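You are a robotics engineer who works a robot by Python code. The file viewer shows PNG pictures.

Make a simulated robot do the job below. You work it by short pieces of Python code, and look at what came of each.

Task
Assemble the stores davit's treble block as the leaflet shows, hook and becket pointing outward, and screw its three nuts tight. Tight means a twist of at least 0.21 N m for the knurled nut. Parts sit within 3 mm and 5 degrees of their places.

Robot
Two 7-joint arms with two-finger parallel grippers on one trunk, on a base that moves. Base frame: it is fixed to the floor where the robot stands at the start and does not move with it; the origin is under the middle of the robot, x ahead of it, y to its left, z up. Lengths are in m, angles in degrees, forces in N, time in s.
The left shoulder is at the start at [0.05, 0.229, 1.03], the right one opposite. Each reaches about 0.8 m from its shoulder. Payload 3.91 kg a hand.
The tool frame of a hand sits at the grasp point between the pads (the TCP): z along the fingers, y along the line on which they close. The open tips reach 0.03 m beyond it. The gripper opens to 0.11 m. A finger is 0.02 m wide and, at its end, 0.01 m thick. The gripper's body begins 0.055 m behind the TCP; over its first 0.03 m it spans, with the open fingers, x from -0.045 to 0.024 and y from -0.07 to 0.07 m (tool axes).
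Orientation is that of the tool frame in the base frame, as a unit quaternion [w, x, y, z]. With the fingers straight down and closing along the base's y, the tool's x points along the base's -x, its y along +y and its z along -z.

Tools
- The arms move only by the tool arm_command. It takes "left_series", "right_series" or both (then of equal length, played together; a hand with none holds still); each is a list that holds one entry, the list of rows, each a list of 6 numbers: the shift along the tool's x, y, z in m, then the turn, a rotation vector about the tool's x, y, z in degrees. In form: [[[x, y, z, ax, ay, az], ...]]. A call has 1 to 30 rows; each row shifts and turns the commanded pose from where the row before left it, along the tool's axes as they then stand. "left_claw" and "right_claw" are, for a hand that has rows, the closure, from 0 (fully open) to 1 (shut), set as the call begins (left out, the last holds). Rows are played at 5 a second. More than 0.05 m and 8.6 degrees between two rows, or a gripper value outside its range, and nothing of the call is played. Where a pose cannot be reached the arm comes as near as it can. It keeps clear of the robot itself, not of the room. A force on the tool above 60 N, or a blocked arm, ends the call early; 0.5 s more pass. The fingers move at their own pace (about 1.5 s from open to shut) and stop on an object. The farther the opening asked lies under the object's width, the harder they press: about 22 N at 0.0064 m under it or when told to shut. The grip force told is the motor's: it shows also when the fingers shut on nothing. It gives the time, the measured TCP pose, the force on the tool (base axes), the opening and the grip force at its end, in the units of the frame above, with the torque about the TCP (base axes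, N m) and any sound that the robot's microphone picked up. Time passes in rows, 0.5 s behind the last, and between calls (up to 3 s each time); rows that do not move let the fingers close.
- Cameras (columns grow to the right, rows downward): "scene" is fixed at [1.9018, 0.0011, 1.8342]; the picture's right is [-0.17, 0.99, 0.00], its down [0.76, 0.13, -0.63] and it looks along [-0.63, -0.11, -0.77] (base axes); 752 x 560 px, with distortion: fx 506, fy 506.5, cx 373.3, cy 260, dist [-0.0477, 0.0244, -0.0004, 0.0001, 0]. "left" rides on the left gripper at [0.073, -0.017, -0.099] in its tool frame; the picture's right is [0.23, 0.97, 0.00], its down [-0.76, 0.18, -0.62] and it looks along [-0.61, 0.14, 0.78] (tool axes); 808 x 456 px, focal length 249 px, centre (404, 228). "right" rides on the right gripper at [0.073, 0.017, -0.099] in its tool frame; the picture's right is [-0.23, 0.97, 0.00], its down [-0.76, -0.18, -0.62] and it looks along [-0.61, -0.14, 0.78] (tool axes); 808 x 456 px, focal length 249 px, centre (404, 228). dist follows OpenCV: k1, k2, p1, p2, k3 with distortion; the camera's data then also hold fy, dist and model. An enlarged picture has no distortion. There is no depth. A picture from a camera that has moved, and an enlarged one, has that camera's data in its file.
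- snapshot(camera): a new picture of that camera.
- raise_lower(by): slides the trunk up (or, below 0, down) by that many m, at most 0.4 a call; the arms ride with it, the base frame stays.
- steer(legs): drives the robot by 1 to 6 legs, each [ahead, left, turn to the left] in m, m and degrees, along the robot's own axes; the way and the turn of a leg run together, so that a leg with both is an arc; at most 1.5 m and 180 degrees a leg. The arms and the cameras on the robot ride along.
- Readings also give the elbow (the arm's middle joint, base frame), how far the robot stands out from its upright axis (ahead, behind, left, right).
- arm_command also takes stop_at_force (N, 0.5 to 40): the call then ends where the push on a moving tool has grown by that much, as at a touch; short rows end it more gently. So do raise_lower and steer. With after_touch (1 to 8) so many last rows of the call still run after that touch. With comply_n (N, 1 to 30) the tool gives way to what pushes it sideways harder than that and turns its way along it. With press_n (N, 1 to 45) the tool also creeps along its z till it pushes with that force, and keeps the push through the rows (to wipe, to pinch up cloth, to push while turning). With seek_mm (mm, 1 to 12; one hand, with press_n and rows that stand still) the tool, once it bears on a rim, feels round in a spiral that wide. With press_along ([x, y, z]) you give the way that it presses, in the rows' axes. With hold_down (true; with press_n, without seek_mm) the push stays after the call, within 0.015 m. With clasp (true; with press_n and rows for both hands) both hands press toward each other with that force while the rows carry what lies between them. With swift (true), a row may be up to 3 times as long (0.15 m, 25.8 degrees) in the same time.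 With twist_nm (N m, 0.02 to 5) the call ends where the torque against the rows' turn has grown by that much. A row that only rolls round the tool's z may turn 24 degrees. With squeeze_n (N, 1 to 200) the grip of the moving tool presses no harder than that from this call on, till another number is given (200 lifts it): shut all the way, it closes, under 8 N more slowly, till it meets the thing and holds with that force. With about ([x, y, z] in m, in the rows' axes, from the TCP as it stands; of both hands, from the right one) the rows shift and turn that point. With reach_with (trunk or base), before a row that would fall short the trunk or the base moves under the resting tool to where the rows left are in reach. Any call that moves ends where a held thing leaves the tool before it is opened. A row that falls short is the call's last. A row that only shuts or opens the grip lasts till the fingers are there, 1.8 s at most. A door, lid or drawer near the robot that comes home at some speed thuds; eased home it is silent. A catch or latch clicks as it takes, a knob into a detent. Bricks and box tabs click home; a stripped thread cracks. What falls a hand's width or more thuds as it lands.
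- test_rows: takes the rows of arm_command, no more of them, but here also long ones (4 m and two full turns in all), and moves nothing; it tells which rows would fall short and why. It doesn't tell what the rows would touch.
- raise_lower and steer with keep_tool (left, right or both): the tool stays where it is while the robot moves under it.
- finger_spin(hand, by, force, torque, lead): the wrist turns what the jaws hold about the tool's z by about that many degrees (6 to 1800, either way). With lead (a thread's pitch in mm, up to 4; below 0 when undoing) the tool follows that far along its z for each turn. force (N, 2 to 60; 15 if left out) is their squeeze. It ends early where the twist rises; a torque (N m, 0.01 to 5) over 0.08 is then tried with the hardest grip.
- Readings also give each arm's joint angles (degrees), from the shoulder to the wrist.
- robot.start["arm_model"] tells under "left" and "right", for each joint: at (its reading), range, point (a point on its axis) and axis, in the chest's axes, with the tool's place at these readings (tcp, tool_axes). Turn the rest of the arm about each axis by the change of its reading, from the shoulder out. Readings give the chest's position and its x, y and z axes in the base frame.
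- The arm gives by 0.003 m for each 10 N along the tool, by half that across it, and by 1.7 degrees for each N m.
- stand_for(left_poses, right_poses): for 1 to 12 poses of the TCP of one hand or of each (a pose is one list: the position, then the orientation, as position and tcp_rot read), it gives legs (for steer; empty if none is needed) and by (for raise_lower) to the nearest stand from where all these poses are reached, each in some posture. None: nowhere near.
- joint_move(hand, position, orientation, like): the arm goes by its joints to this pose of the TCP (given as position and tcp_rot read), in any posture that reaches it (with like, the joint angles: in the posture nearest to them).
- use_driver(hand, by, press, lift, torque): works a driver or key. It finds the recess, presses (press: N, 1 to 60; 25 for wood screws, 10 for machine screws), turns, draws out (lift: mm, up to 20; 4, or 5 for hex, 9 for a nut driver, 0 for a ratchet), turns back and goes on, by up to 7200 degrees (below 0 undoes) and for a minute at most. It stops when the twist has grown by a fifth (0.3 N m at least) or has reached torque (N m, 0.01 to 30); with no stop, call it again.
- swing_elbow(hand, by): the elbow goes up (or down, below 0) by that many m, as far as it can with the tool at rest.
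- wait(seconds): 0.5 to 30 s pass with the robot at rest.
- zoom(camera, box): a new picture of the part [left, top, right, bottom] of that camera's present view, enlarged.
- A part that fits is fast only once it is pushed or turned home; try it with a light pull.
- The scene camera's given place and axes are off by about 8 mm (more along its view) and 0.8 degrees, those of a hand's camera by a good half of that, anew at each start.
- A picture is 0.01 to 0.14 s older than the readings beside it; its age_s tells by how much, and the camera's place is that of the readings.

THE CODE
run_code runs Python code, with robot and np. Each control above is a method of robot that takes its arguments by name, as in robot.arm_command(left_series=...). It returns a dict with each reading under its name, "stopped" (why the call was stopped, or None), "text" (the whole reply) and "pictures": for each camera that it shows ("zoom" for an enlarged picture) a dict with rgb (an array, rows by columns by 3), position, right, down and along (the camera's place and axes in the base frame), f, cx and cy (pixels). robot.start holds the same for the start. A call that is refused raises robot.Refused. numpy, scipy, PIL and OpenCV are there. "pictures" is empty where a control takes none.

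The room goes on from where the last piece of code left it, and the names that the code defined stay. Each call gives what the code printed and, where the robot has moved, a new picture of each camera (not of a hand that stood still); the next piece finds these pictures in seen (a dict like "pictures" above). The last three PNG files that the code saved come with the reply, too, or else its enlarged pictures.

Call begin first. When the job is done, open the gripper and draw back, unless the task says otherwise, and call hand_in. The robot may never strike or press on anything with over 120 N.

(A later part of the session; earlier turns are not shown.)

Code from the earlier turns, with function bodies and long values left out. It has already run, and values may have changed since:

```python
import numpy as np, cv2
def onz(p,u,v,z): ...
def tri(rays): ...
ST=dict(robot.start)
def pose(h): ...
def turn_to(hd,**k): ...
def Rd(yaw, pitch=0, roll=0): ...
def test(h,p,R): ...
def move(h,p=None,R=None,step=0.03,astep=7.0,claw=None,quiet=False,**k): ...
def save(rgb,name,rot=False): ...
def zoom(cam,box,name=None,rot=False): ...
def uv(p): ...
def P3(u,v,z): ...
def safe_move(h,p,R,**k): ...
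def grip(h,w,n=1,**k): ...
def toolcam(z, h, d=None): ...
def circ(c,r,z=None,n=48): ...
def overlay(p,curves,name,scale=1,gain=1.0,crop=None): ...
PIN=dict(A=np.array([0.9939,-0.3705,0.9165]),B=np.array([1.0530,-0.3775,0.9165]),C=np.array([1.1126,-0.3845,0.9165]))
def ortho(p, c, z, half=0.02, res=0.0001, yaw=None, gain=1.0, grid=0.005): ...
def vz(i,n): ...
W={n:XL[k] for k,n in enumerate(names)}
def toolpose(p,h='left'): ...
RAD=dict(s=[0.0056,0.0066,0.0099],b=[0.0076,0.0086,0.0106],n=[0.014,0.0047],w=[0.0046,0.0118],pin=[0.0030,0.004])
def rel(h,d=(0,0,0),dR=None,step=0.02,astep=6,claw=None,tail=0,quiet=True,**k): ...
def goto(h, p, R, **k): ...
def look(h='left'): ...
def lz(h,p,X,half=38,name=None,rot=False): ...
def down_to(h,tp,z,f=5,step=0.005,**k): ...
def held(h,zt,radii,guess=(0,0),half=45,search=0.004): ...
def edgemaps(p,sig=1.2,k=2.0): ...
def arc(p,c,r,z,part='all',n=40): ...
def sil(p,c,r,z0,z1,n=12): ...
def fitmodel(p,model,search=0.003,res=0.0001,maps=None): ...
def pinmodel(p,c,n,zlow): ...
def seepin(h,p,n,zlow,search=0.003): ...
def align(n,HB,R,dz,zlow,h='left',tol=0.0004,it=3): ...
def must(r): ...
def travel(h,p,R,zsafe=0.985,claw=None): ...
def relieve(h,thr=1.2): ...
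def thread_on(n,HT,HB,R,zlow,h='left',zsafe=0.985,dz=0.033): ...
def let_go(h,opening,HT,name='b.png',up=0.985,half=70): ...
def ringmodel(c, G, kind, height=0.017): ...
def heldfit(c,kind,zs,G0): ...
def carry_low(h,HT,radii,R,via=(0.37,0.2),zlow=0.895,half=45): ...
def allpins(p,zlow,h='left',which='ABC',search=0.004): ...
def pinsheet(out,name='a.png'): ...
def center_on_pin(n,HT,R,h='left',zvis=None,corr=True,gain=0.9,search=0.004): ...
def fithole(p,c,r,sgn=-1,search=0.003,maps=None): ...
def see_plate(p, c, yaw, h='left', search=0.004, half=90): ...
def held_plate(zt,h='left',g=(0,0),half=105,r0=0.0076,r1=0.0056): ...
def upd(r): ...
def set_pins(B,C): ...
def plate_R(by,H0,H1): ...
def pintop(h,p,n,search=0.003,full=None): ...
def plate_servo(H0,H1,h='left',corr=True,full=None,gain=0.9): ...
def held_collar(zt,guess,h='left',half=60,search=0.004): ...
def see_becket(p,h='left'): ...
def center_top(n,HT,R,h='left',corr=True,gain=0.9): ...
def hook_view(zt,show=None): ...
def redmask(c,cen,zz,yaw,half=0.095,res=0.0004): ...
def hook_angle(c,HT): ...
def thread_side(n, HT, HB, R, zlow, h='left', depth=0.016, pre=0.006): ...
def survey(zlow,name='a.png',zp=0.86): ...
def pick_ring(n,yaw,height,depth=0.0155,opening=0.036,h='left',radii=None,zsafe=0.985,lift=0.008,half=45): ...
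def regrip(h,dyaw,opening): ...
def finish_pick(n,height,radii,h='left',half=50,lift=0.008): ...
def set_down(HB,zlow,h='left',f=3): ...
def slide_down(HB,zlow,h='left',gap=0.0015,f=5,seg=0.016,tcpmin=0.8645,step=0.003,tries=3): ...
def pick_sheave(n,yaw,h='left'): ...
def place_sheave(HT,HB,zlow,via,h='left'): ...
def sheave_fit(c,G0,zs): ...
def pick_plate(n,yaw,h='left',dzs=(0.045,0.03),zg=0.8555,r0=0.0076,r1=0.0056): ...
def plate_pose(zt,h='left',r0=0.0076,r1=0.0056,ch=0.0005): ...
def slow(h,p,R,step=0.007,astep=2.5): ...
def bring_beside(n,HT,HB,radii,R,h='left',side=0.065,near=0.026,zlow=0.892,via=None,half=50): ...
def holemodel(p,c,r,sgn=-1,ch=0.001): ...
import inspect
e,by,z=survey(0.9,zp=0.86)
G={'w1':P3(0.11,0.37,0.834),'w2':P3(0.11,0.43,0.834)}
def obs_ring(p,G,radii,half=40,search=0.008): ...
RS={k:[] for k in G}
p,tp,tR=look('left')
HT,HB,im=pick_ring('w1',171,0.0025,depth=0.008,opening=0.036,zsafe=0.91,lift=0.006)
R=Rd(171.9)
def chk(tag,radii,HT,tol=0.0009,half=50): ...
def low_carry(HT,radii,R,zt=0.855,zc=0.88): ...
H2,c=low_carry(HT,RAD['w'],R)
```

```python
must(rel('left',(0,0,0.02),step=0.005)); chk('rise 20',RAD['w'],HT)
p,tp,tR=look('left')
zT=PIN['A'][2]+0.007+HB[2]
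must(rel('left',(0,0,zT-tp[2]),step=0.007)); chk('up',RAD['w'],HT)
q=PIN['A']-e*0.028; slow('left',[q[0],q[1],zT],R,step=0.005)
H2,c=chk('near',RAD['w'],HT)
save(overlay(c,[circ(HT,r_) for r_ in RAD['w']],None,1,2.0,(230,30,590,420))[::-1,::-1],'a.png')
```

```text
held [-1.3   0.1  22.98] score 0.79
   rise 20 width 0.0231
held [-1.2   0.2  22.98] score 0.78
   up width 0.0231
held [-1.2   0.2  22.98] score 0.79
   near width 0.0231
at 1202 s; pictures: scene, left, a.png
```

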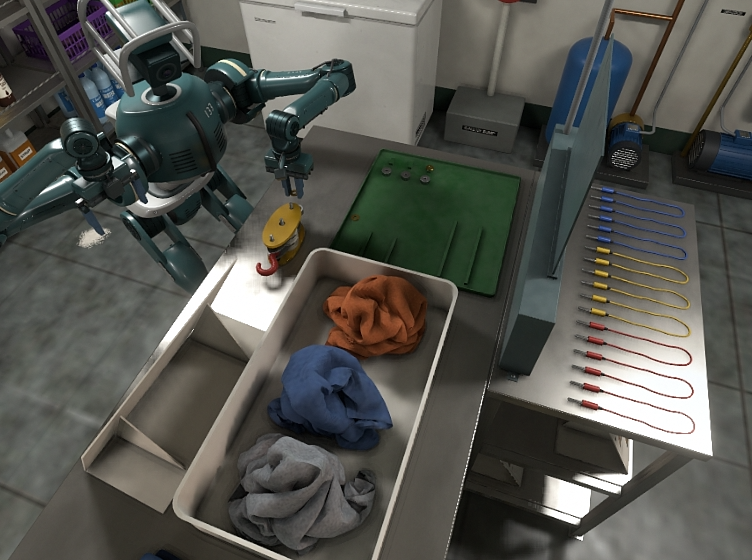

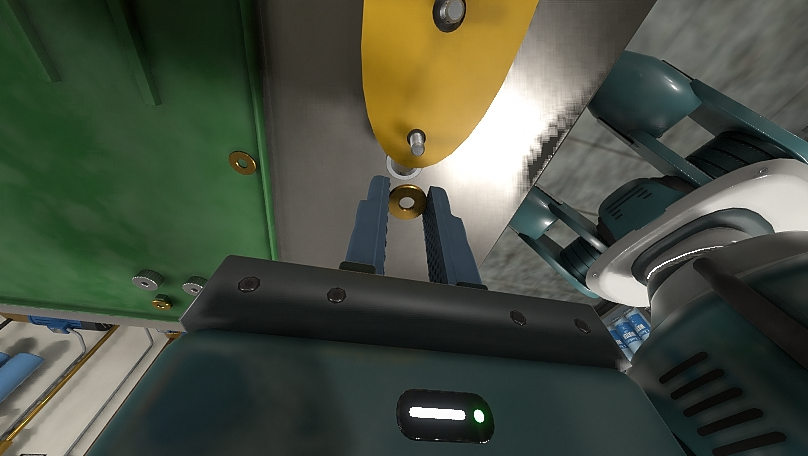

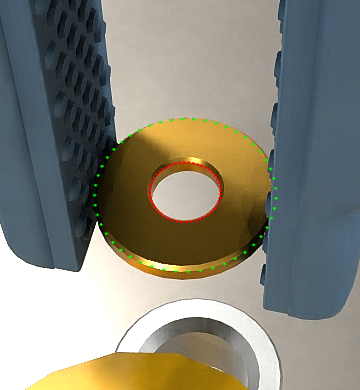

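```python
def over_pin(n,HT,HB,R,zlow,pre=0.003):
    h='left'
    p,tp,tR=look(h); must(rel(h,(0,0,PIN[n][2]+pre-(tp+R.apply(HB))[2]),R*tR.inv(),step=0.003,stop_at_force=3))
    Xs=[];Ts=[]
    for i in range(2):
        p,tp,tR=look(h); X,s,z,Xm=seepin(h,p,n,zlow,0.004); print(n,((X-PIN[n])*1000).round(1),'score %.2f'%s); Xs.append(X);Ts.append(tp+R.apply(HB))
        if s<0.35: save(overlay(z,[Xm],None),'a.png'); raise Exception('weak fit')
    PIN[n]=np.mean(Xs,0); d=PIN[n]-np.mean(Ts,0); print('cross',(d*1000).round(1))
    must(rel(h,(d[0],d[1],0),R*tR.inv(),step=0.005))
def view_bore(n,HT,HB,radii,name='a.png',half=40):
    p,tp,tR=look('left'); z=lz('left',p,tp+tR.apply(HT),half)
    B=tp+tR.apply(HB); T=tp+tR.apply(HT); print('bore - pin (kinematic)',((B-PIN[n])*1000).round(2))
    c=np.array([B[0],B[1],PIN[n][2]])
    im=overlay(z,[circ(c,0.003),circ(T,radii[0])],None,1,1.6,(230,30,590,420))[::-1,::-1]
    if name: save(im,name)
    return p,tp,tR,z
HT=HT+[-0.0003,0,0]; HB=HT+[0,0,0.0025]
over_pin('A',HT,HB,R,0.9,pre=0.003)
p,tp,tR,z=view_bore('A',HT,HB,RAD['w'])
```

```text
A [-0.9  0.1  0. ] score 0.57
A [-1.   0.1  0. ] score 0.56
cross [28.5 -4.  -2.6]
bore - pin (kinematic) [-1.17  0.84  1.82]
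at 1207 s; pictures: scene, left, a.png
```

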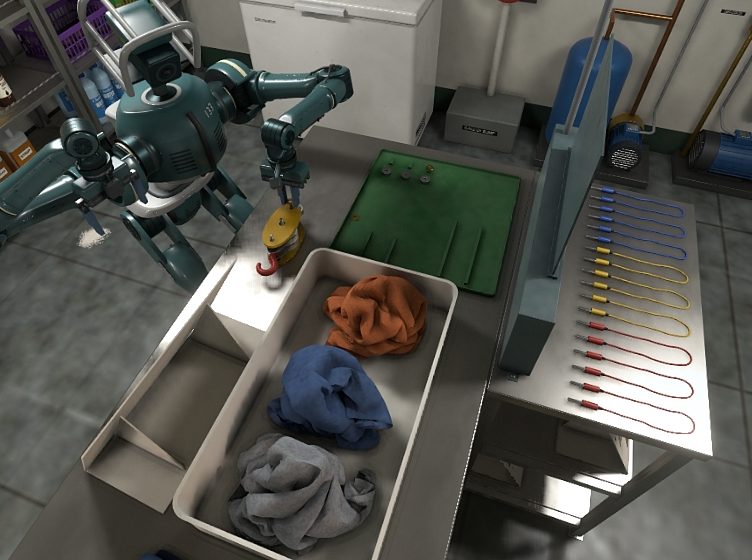

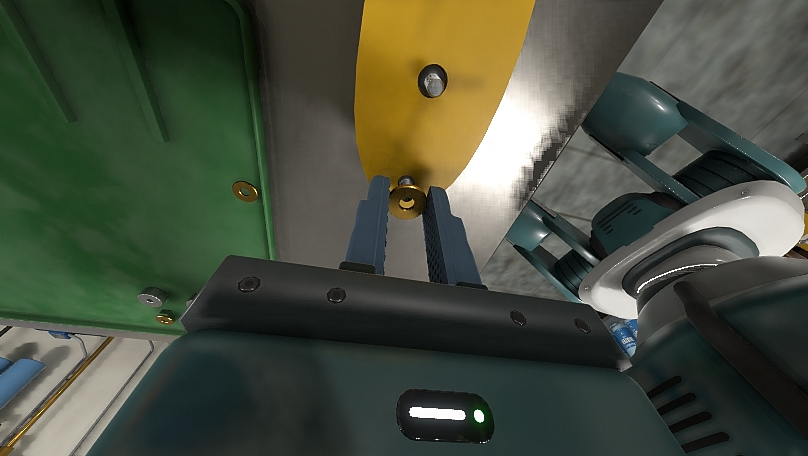

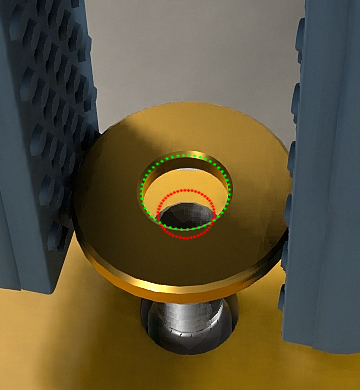

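```python
must(rel('left',(0.0016,-0.0006,0)))
p,tp,tR,z=view_bore('A',HT,HB,RAD['w'])
X,s,zz,Xm=seepin('left',p,'B',0.9,0.004); print('via B: bore - pin',((tp+tR.apply(HB)-(X-0.06*e))*1000).round(2),s)
```

```text
bore - pin (kinematic) [1.68 1.17 2.57]
via B: bore - pin [0.83 0.37 2.57] 0.7555925940601086
at 1208 s; pictures: scene, a.png
```

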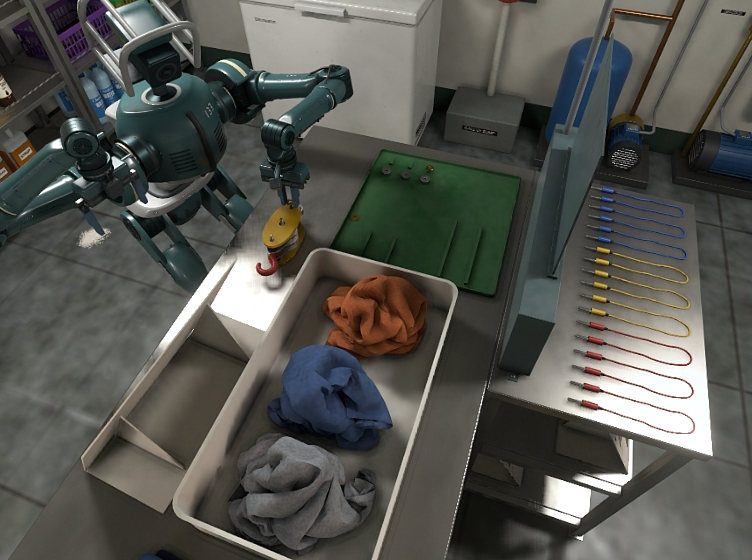

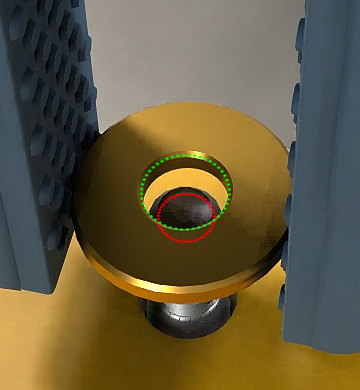

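```python
print(tp)
r=rel('left',(0,0,-0.007),step=0.0015,stop_at_force=2,quiet=False)
p,tp,tR,z=view_bore('A',HT,HB,RAD['w']); print(tp)
```

```text
[ 0.9954 -0.3701  0.9446]
left at [0.9952, -0.3716, 0.9365] F [-0.6, -0.1, -0.1] None w 0.0231 stop: None
bore - pin (kinematic) [ 1.46 -0.06 -4.87]
[ 0.9952 -0.3713  0.9371]
at 1210 s; pictures: scene, left, a.png
```

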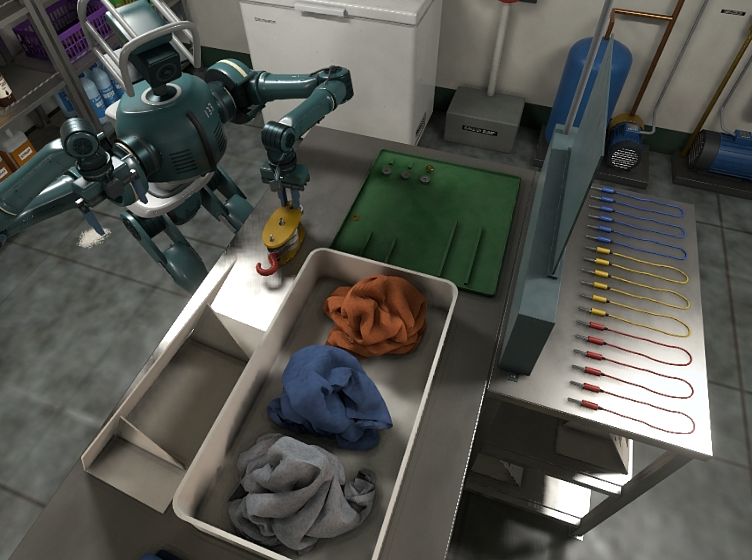

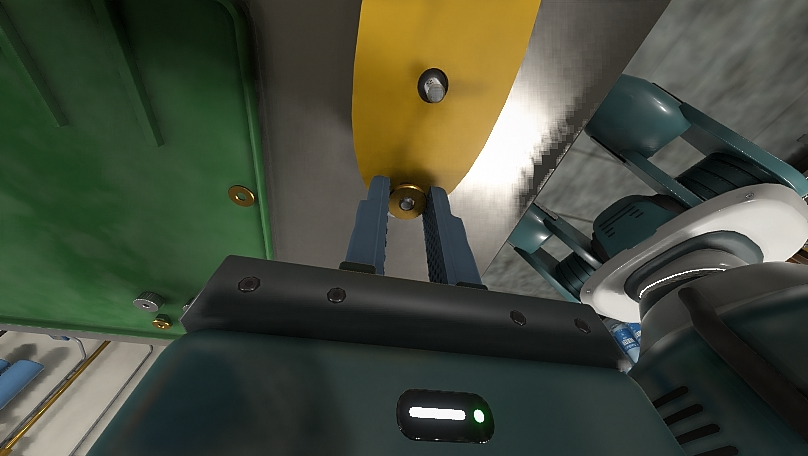

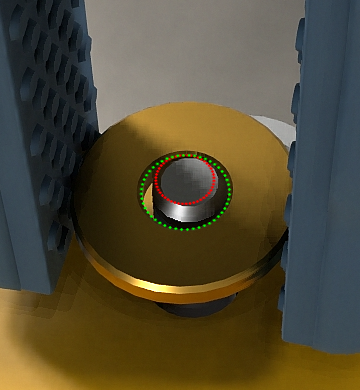

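```python
r=rel('left',(0,0,0.9308-tp[2]),step=0.0015,stop_at_force=3,quiet=False)
grip('left',0.036)
must(rel('left',(0,0,0.025),step=0.008,stop_at_force=6))
p,tp,tR=look('left'); z=lz('left',p,PIN['A']-[0,0,0.012],50,'a.png',True)
```

```text
left at [0.9943, -0.3701, 0.9307] F [-3.4, -0.6, -0.3] None w 0.0231 stop: stopped in row 5 (left hand): the force on the tool changed by as much as was asked; the commanded pose now lies on the row's line, as far along as the tool got
left grip 0.0359 force 0.0 None
at 1214 s; pictures: scene, left, a.png
```

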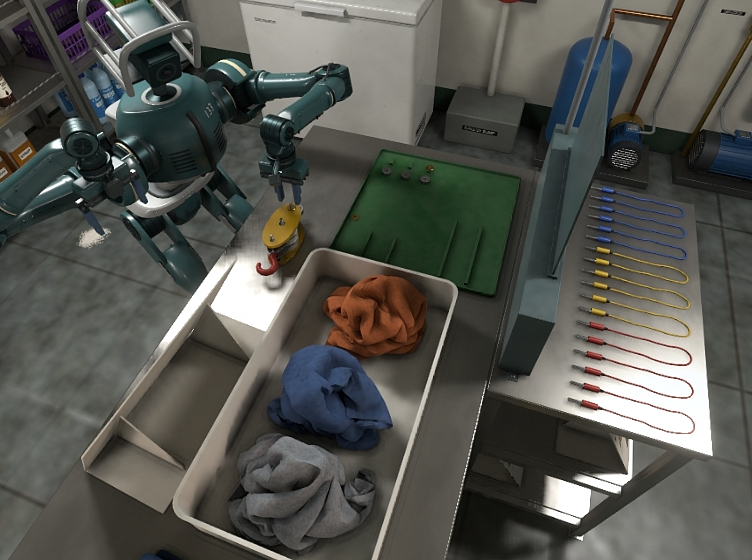

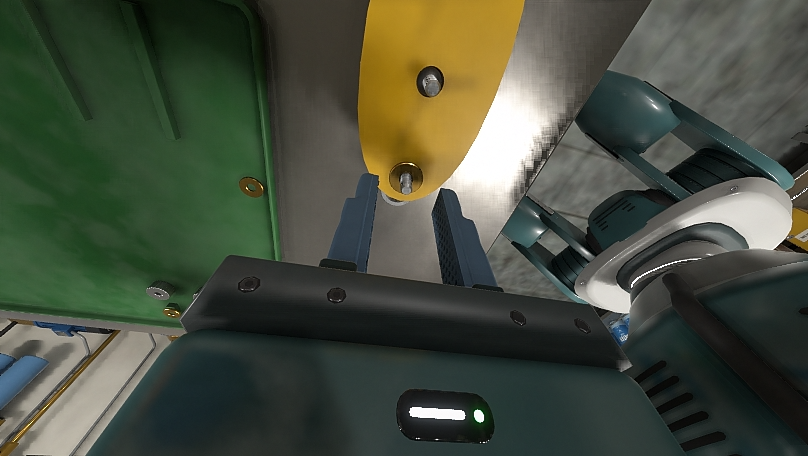

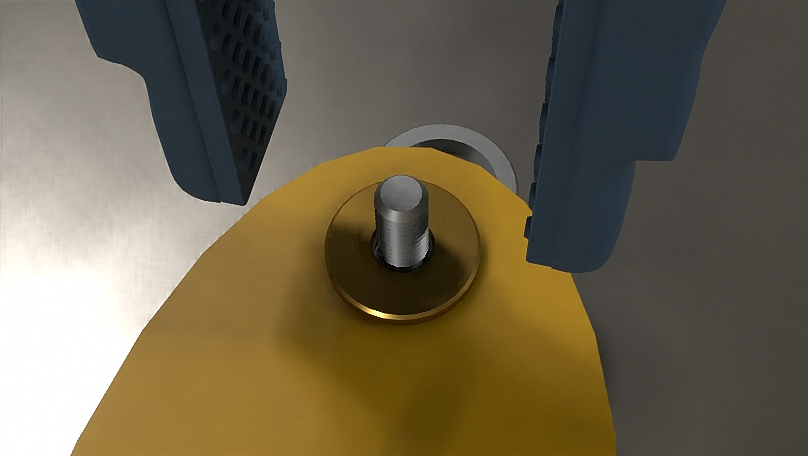

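```python
must(safe_move('left',P3(0.30,0.30,0.955),Rd(171),quiet=True))
must(safe_move('left',P3(0.15,0.41,0.91),Rd(171),quiet=True))
HT,HB,im=pick_ring('w2',171,0.0025,depth=0.0085,opening=0.036,zsafe=0.90,lift=0.006)
H2,c=low_carry(HT,RAD['w'],R)
save(overlay(c,[circ(HT,r_) for r_ in RAD['w']],None,1,2.0,(230,30,590,420))[::-1,::-1],'a.png')
```

```text
w2 [699.4 -26.7 832. ] score 0.91 d [ 0.7 -1.7 -8.1] ang 0.27
w2 [698.7 -27.4 832. ] score 0.92 d [-0.   1.  -0.3] ang 0.40
w2 [698.5 -27.2 832. ] score 0.88 d [-2.8  1.4  0.6] ang 0.29
left at [0.6978, -0.0279, 0.8555] F [-0.2, 0.1, 0.0] None w 0.0359 stop: None
left grip 0.0228 force 22.0 None
held [-0.7   0.3  23.11] score 0.80
held [-0.8   0.4  23.11] score 0.76
width 0.0228
held [-0.4   0.3  23.11] score 0.62
   table width 0.0216
held [-0.5   0.3  23.11] score 0.71
   10 cm width 0.0216
held [-0.5   0.3  23.11] score 0.66
   7 cm width 0.0216
at 1245 s; pictures: scene, left, a.png
```

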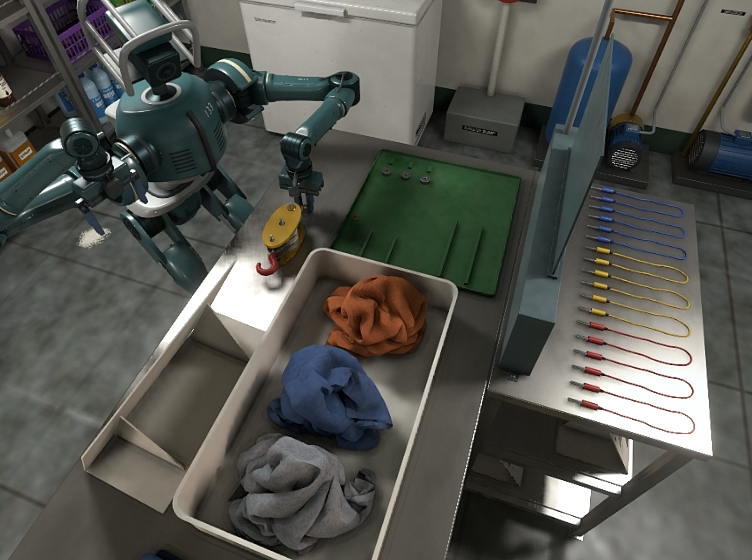

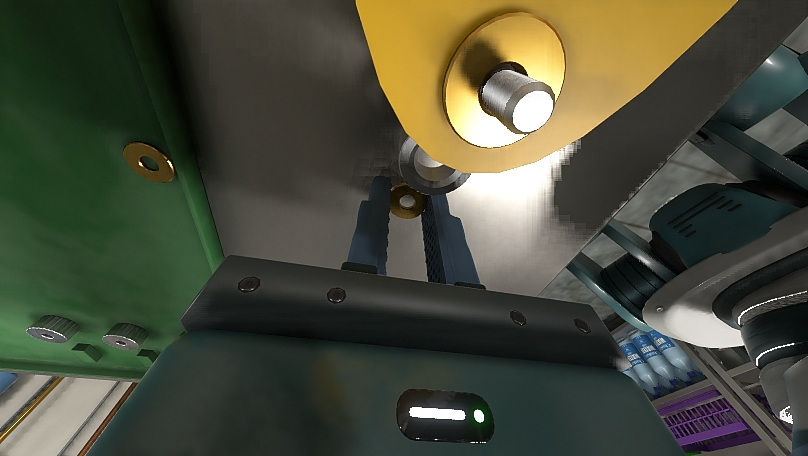

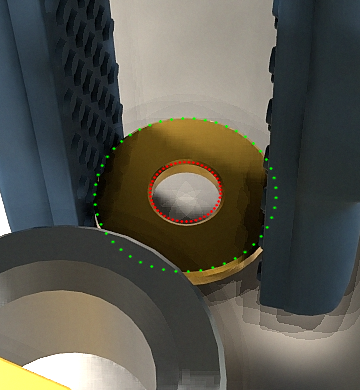

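```python
must(rel('left',-e*0.02,step=0.005))
p,tp,tR=look('left'); z=lz('left',p,tp+tR.apply(HT),30); c=toolcam(z,'left')
save(c['rgb'][::-1,::-1],'a.png')
save(overlay(c,[circ(HT,0.005),circ(HT,0.0115),circ(HT+[0,0,0.002],0.012)],None,1,2.0)[::-1,::-1],'b.png')
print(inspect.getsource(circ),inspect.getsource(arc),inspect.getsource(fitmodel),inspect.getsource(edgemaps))
```

```text
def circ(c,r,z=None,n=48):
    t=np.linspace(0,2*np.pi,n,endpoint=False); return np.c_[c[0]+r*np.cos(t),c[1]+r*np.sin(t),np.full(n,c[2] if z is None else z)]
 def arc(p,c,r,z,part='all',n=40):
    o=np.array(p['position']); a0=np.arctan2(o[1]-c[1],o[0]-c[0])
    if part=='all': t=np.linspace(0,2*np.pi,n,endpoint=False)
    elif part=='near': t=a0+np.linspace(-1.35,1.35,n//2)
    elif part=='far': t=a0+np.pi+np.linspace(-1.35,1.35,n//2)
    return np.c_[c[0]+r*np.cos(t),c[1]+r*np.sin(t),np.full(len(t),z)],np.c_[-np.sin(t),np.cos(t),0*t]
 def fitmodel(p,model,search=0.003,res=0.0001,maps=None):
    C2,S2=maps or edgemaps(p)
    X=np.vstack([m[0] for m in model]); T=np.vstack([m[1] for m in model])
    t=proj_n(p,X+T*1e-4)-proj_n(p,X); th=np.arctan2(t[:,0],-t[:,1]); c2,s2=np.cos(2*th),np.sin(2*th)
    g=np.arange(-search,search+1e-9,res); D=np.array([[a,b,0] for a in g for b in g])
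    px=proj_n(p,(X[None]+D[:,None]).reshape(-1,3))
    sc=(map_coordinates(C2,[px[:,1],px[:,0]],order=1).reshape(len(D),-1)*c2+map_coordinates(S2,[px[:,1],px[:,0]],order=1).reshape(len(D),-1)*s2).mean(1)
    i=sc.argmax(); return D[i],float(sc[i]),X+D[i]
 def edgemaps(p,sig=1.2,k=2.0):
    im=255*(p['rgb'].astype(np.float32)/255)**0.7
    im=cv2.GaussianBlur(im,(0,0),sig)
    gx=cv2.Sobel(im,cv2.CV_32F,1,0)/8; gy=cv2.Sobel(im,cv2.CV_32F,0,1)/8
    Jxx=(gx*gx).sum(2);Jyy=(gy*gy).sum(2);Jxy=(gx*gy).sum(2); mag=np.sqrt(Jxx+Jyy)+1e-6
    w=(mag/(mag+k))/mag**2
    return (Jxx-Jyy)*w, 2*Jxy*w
at 1247 s; pictures: scene, left, a.png, b.png
```

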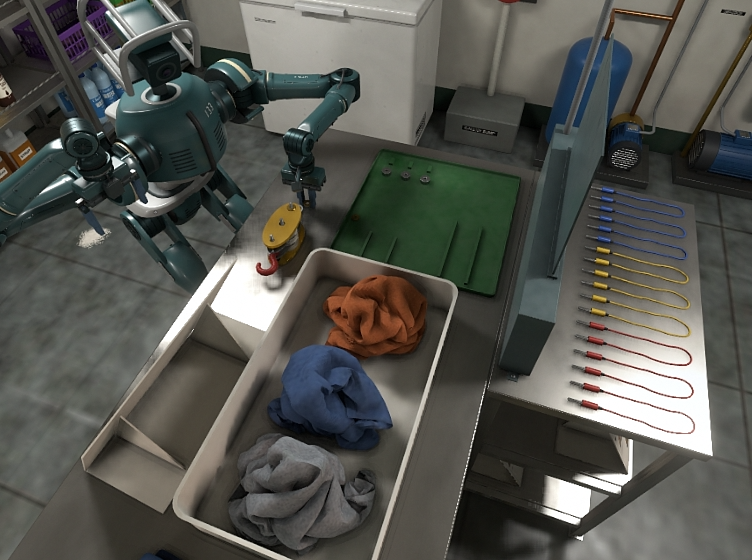

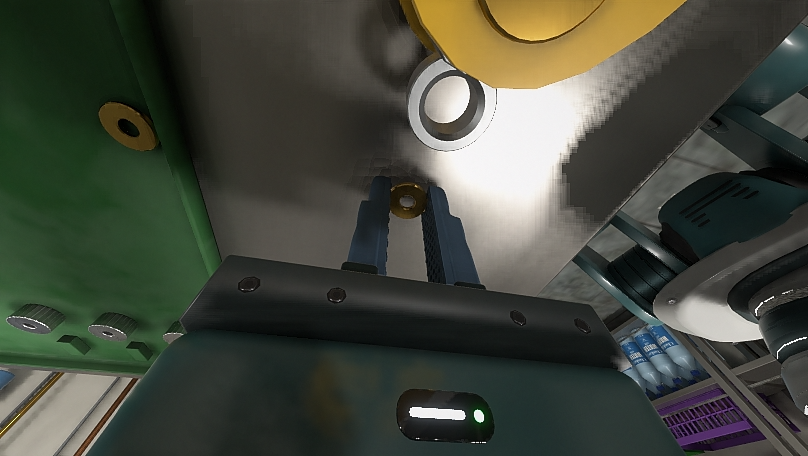

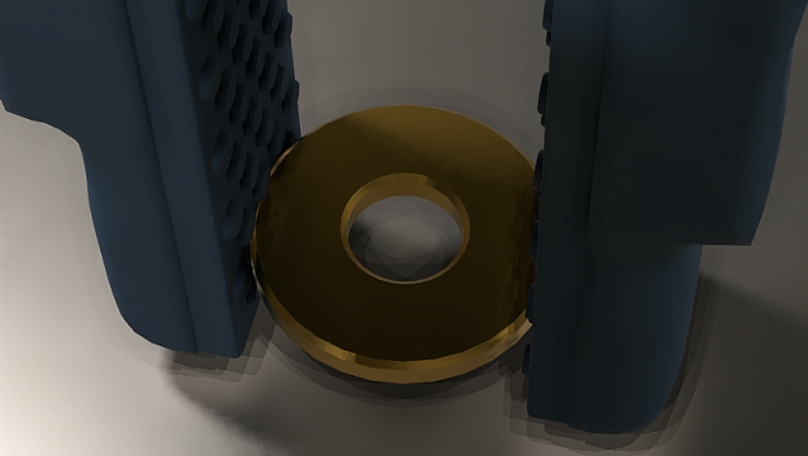

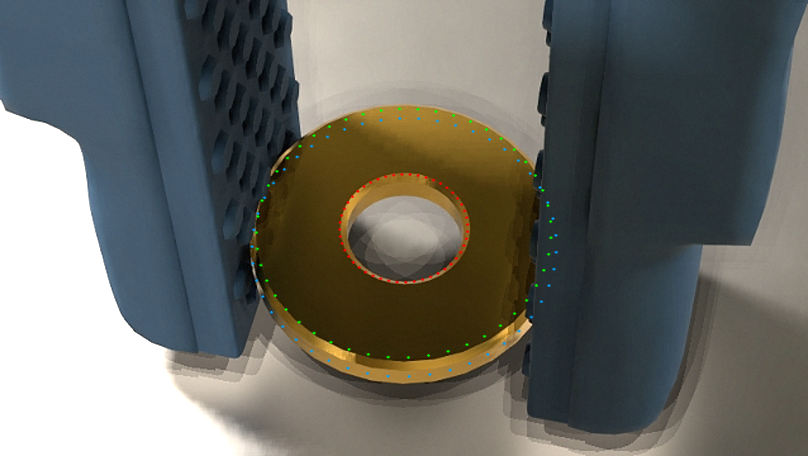

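```python
RW=[0.005,0.0116]
HT,c=held('left',HT[2],RW,guess=HT[:2],half=40); HB=HT+[0,0,0.0027]
def rise_to(n,HT,HB,radii,R,clear=0.007,tol=0.0009):
    p,tp,tR=look('left'); zT=PIN[n][2]+clear+HB[2]
    must(rel('left',(0,0,zT-tp[2]),step=0.007)); chk('up',radii,HT,tol)
    q=PIN[n]-e*0.028; slow('left',[q[0],q[1],zT],R,step=0.007)
    return chk('near',radii,HT,tol)
rise_to('C',HT,HB,RW,R,clear=0.009)
over_pin('C',HT,HB,R,0.9,pre=0.003)
p,tp,tR,z=view_bore('C',HT,HB,RW)
```

```text
held [-0.9   0.3  23.11] score 0.78
held [-0.9   0.4  23.11] score 0.76
   up width 0.0216
held [-0.9   0.3  23.11] score 0.66
   near width 0.0216
C [0.2 0.5 0. ] score 0.64
C [0.2 0.5 0. ] score 0.64
cross [27.7 -5.2 -3. ]
bore - pin (kinematic) [-0.74  0.57  2.78]
at 1263 s; pictures: scene, left, a.png
```

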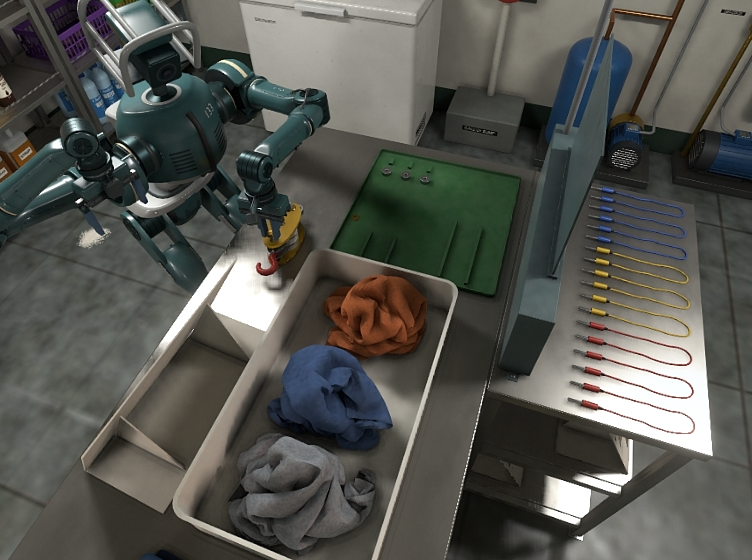

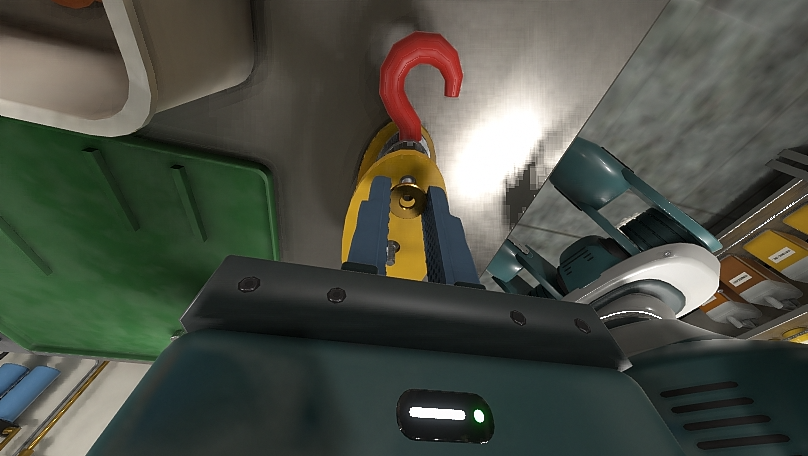

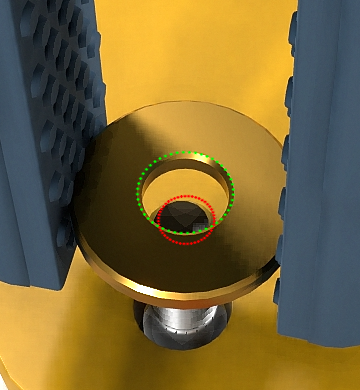

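```python
nv=np.array([-e[1],e[0],0])
must(rel('left',e*0.0011-nv*0.0007))
p,tp,tR,z=view_bore('C',HT,HB,RW,'b.png')
r=rel('left',(0,0,-0.007),step=0.0015,stop_at_force=2.5,quiet=False)
p,tp,tR,z=view_bore('C',HT,HB,RW); print(tp)
```

```text
bore - pin (kinematic) [-0.44  0.7   1.88]
left at [1.113, -0.3884, 0.9395] F [-0.9, -0.4, 0.6] None w 0.0216 stop: stopped in row 5 (left hand): the force on the tool changed by as much as was asked; the commanded pose now lies on the row's line, as far along as the tool got
bore - pin (kinematic) [-0.66 -0.3  -3.38]
[ 1.1126 -0.3879  0.9389]
at 1266 s; pictures: scene, left, b.png, a.png
```

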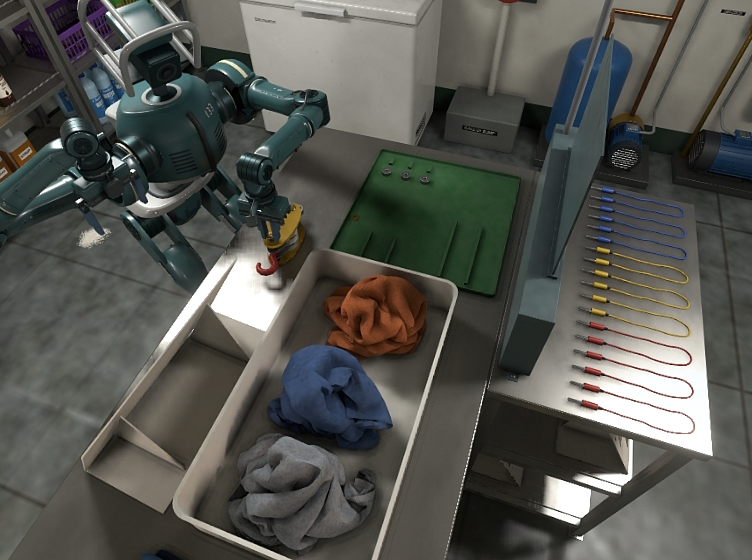

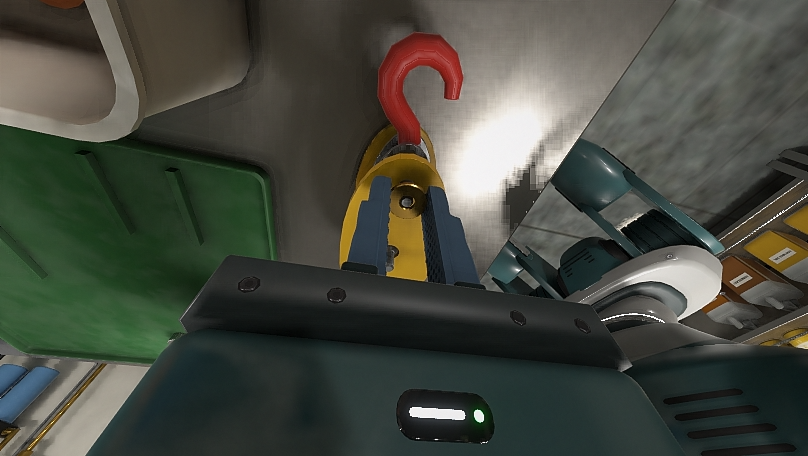

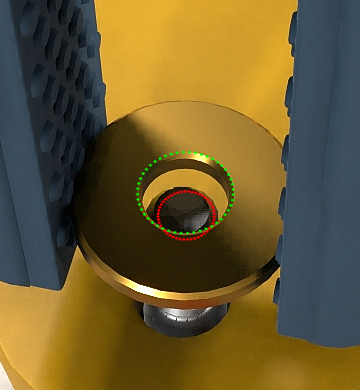

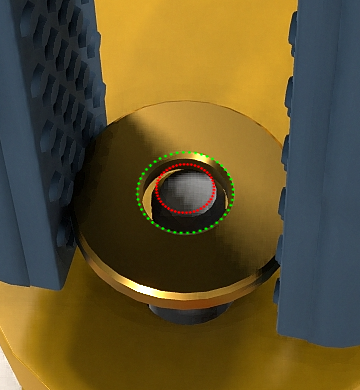

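```python
must(rel('left',e*0.0005))
r=rel('left',(0,0,0.9312-tp[2]),step=0.0015,stop_at_force=4,quiet=False)
p,tp,tR,z=view_bore('C',HT,HB,RW,'b.png'); print(tp)
if tp[2]<0.935:
    grip('left',0.036)
    must(rel('left',(0,0,0.025),step=0.008,stop_at_force=6))
    p,tp,tR=look('left'); z=lz('left',p,PIN['C']-[0,0,0.012],50,'a.png',True)
```

```text
left at [1.1135, -0.3891, 0.9408] F [0.2, 0.3, 1.6] None w 0.0216 stop: stopped in row 3 (left hand): the force on the tool changed by as much as was asked; the commanded pose now lies on the row's line, as far along as the tool got
bore - pin (kinematic) [ 0.04 -0.19 -1.89]
[ 1.1133 -0.3879  0.9404]
at 1268 s; pictures: scene, b.png
```

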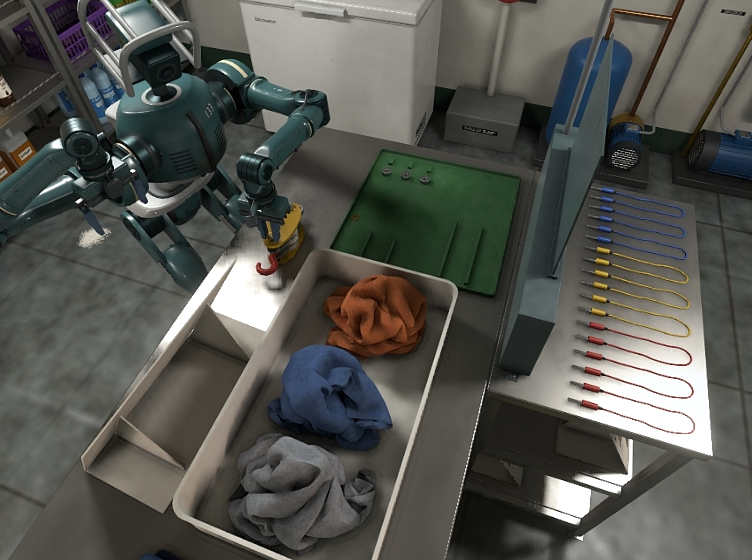

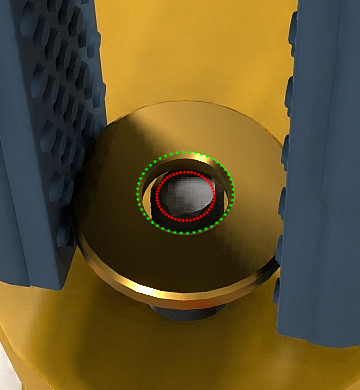

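```python
must(rel('left',nv*0.0004))
p,tp,tR,z=view_bore('C',HT,HB,RW,'c.png',half=25)
r=rel('left',(0,0,0.9312-tp[2]),step=0.001,stop_at_force=4,quiet=False); print(r['left_ft_torque'])
p,tp,tR,z=view_bore('C',HT,HB,RW,'b.png',half=25); print(tp)
if tp[2]<0.935:
    grip('left',0.036)
    must(rel('left',(0,0,0.025),step=0.008,stop_at_force=6))
    p,tp,tR=look('left'); z=lz('left',p,PIN['C']-[0,0,0.012],50,'a.png',True)
```

```text
bore - pin (kinematic) [ 0.05 -0.1  -1.89]
left at [1.1136, -0.3872, 0.9401] F [1.0, -0.5, -0.5] None w 0.0216 stop: stopped in row 4 (left hand): the force on the tool changed by as much as was asked; the commanded pose now lies on the row's line, as far along as the tool got
[0.0, -0.01, 0.03]
bore - pin (kinematic) [ 0.09 -0.13 -1.93]
[ 1.1133 -0.3878  0.9404]
at 1271 s; pictures: scene, c.png, b.png
```

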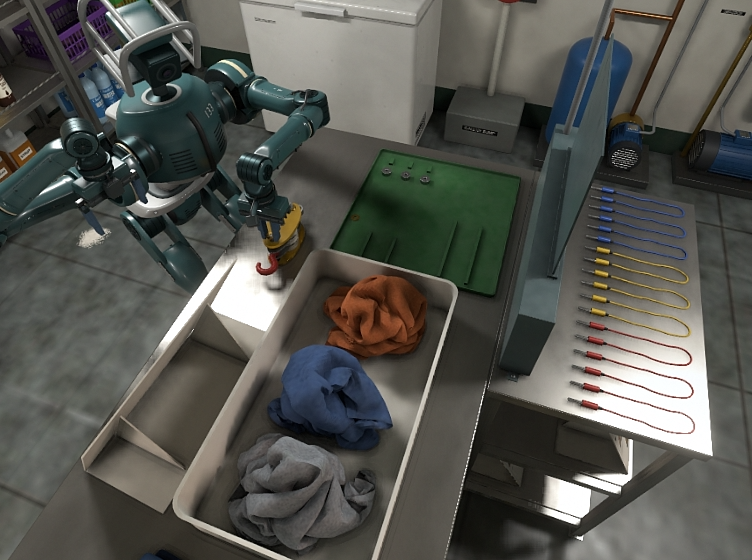

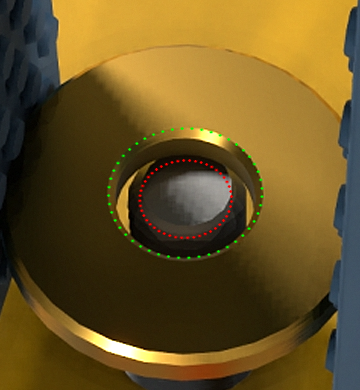

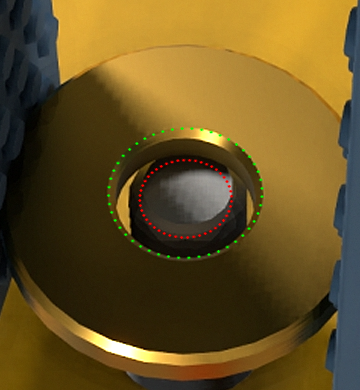

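```python
r=upd(robot.arm_command(left_series=[[[0.0]*6]*6],press_n=5,comply_n=1)); print(r['text'][:700])
p,tp,tR,z=view_bore('C',HT,HB,RW,'b.png',half=30); print(tp)
```

```text
clock: 1271.9
left_position: [1.1136, -0.3868, 0.94]
left_tcp_rot: [0.0, 0.997, -0.072, 0.0]
left_wrist_force: [0.1, 0.1, 4.7]
left_mean force: [0.14, -0.2, 4.42]
left_ft_torque: [-0.01, 0.01, -0.01]
left_grip_width: 0.0216
left_grip_force: 21.3
left_joint angles: [100.2, -0.7, -84.5, 75.6, -81.4, 97.5, 5.2]
left_elbow: [0.8202, -0.3391, 1.0865]
right_position: [1.1987, -0.6963, 1.0541]
right_tcp_rot: [0.001, -0.53, 0.848, 0.0]
right_wrist_force: [0.0, -0.1, 0.4]
right_mean force: [-0.17, -0.38, 0.07]
right_ft_torque: [-0.02, -0.02, 0.02]
right_grip_width: 0.11
right_grip_force: 0.1
right_joint angles: [165.9, 79.0, -112.0, 135.8, -40.0, 114.8, -114.5]
right_elbow: [1.3573, -0.913, 1.1042]
l
bore - pin (kinematic) [ 0.08  0.33 -2.08]
[ 1.1133 -0.3874  0.9402]
at 1272 s; pictures: scene, b.png
```

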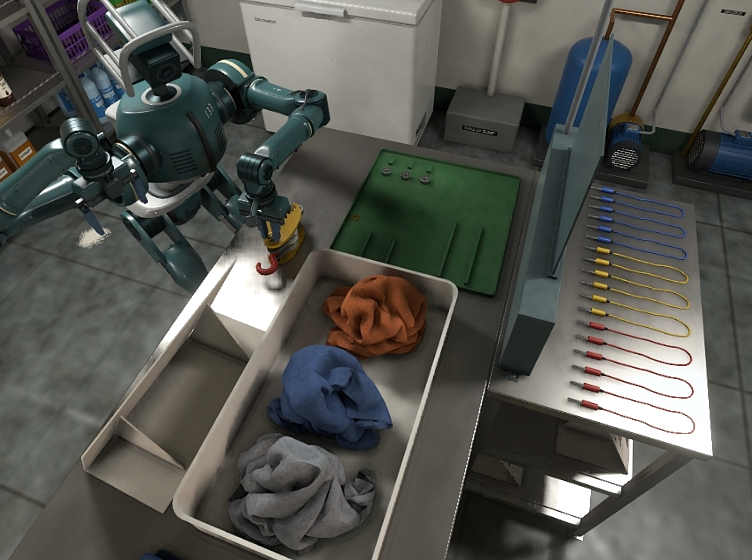

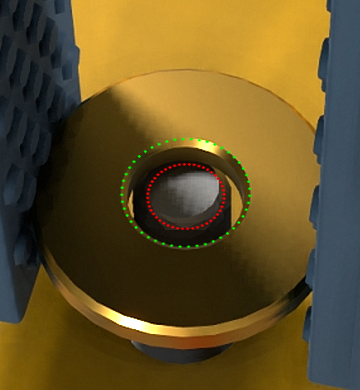

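```python
upd(robot.wait(seconds=0.6)); print(ST['left_mean force'])
if ST['left_mean force'][2]>1.5: rel('left',(0,0,0.0008))
grip('left',0.03,n=3)
p,tp,tR=look('left'); z=lz('left',p,PIN['C']-[0,0,0.008],40,'a.png',True)
```

```text
[-0.23, 0.07, 4.23]
left grip 0.0306 force 0.0 None
at 1275 s; pictures: scene, left, a.png
```

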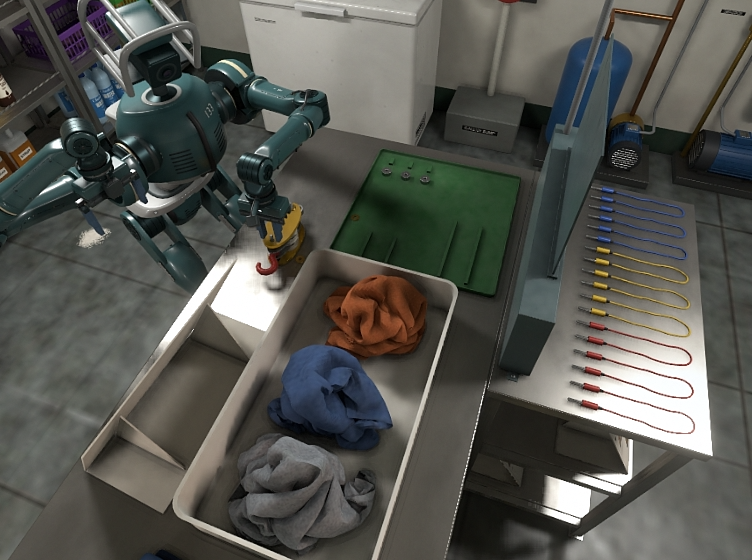

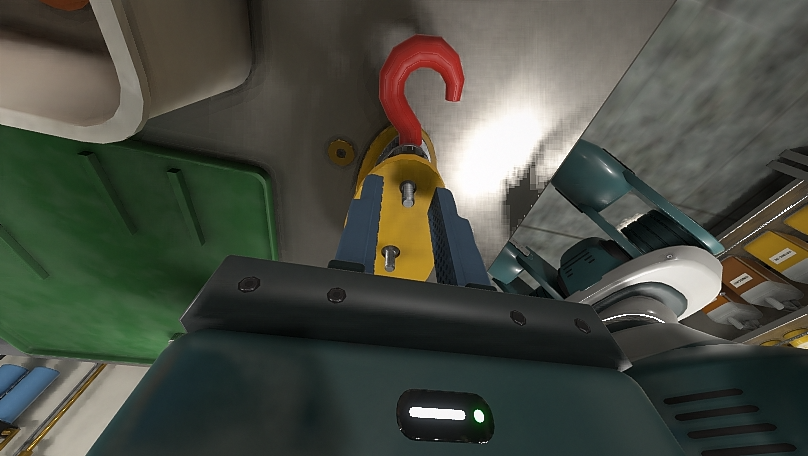

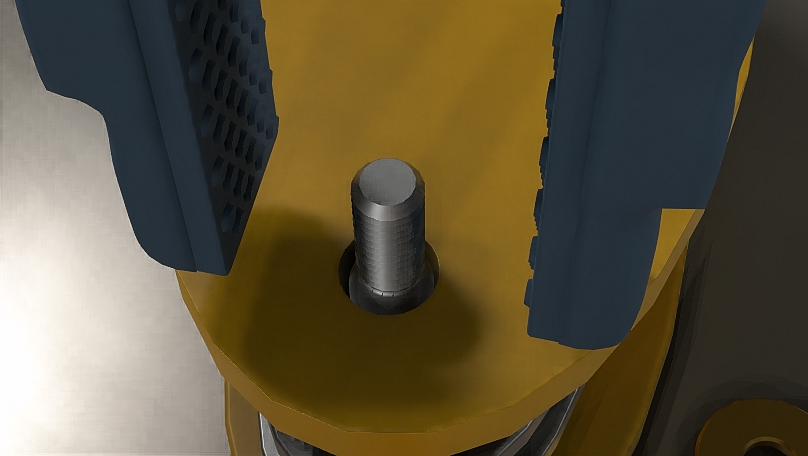

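```python
print([l for l in ST['text'].split('\n') if 'heard' in l])
X0=onz(p,(341,151),0.8227) if False else None
must(rel('left',(0,0,0.03),step=0.01,stop_at_force=6))
p,tp,tR=look('left')
save(ortho(lz('left',p,P3(0.58,0.19,0.83),170),P3(0.58,0.19,0.82),0.8227,(0.12,0.09),0.0003,yaw=80,gain=1.5,grid=0.01),'a.png')
zoom('scene',[250,200,330,280],'b.png')
```

```text
[]
at 1278 s; pictures: scene, left, a.png, b.png
```

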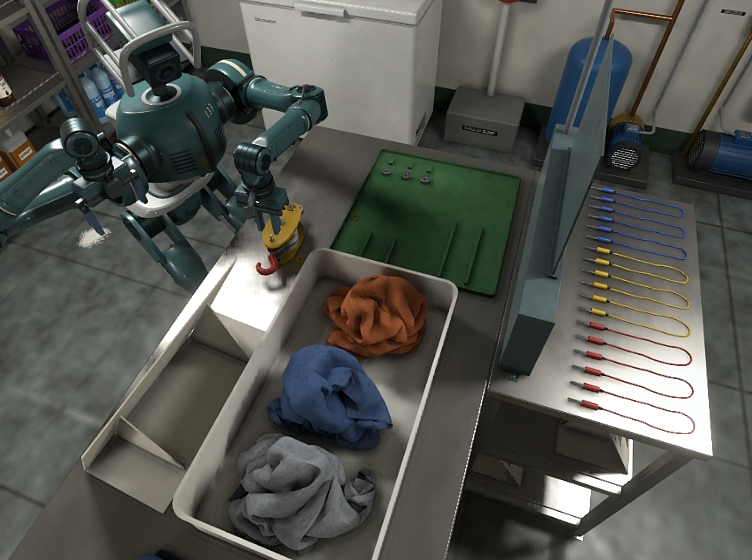

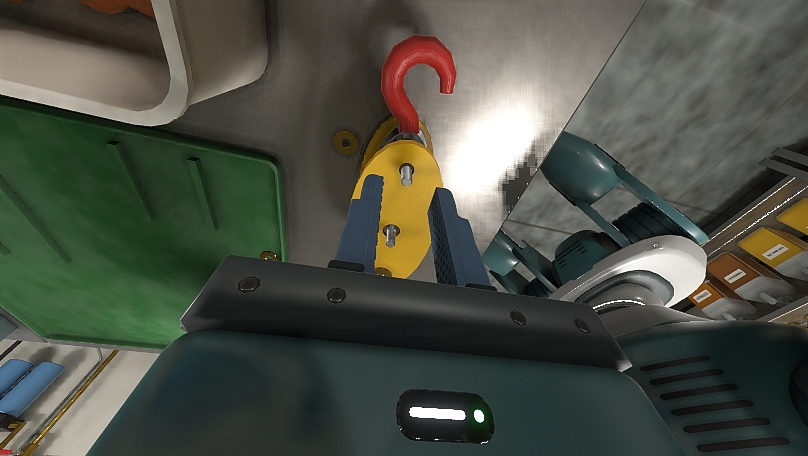

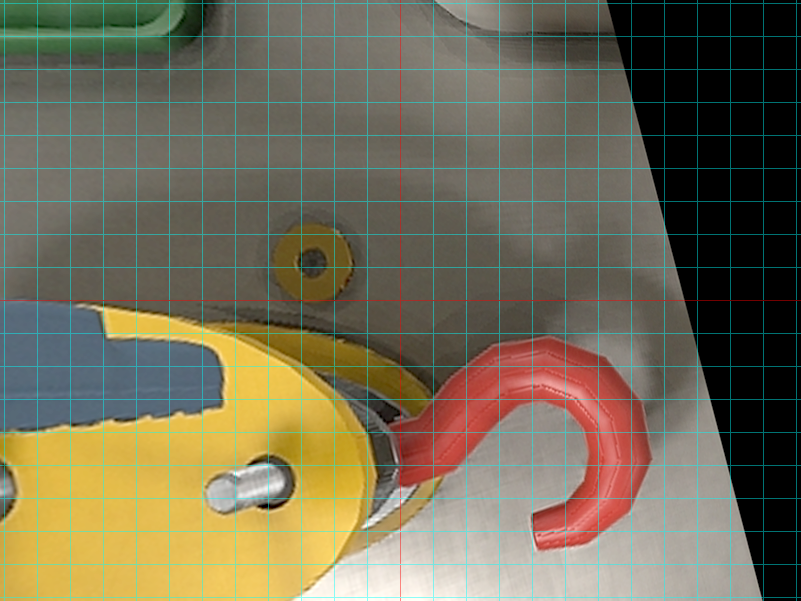

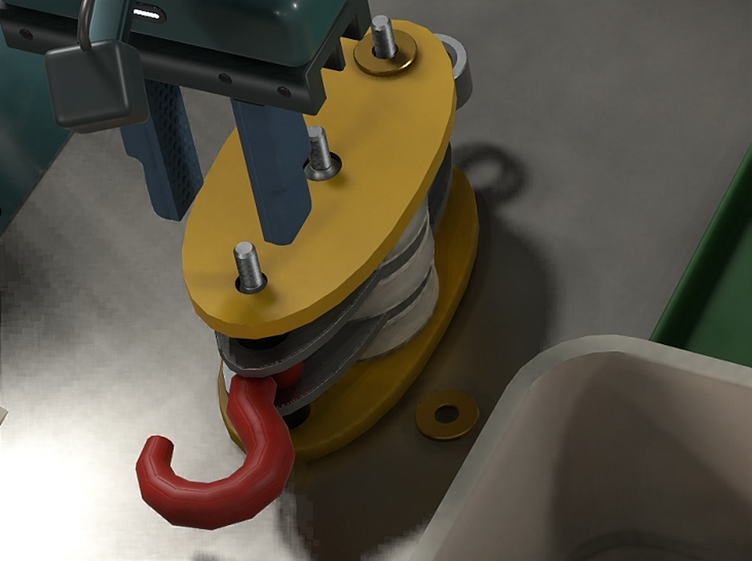

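```python
W['w2']=P3(0.5535,0.2015,0.8225)
must(safe_move('left',P3(0.55,0.215,0.985),Rd(120),quiet=True))
must(safe_move('left',P3(0.553,0.235,0.985),Rd(68),claw=1-0.04/0.11))
print(ST['left_joint angles'])
p1,tp,tR=look('left'); z1=lz('left',p1,P3(0.57,0.22,0.87),140,'a.png',True)
save(ortho(p1,P3(0.58,0.22,0.91),0.91,(0.09,0.07),0.00025,yaw=80,gain=1.3,grid=0.01),'b.png')
save(ortho(p,P3(0.58,0.22,0.91),0.91,(0.09,0.07),0.00025,yaw=80,gain=1.3,grid=0.01),'c.png')
```

```text
left at [ 1.1042 -0.296   0.9867] err mm [-1.2  0.6  1.7] ang 0.3 F [0.0, -0.1, 0.4] w 0.0404 stop: None
[102.1, -0.3, -80.2, 57.6, -84.7, 104.6, -116.1]
at 1282 s; pictures: scene, left, a.png, b.png, c.png
```

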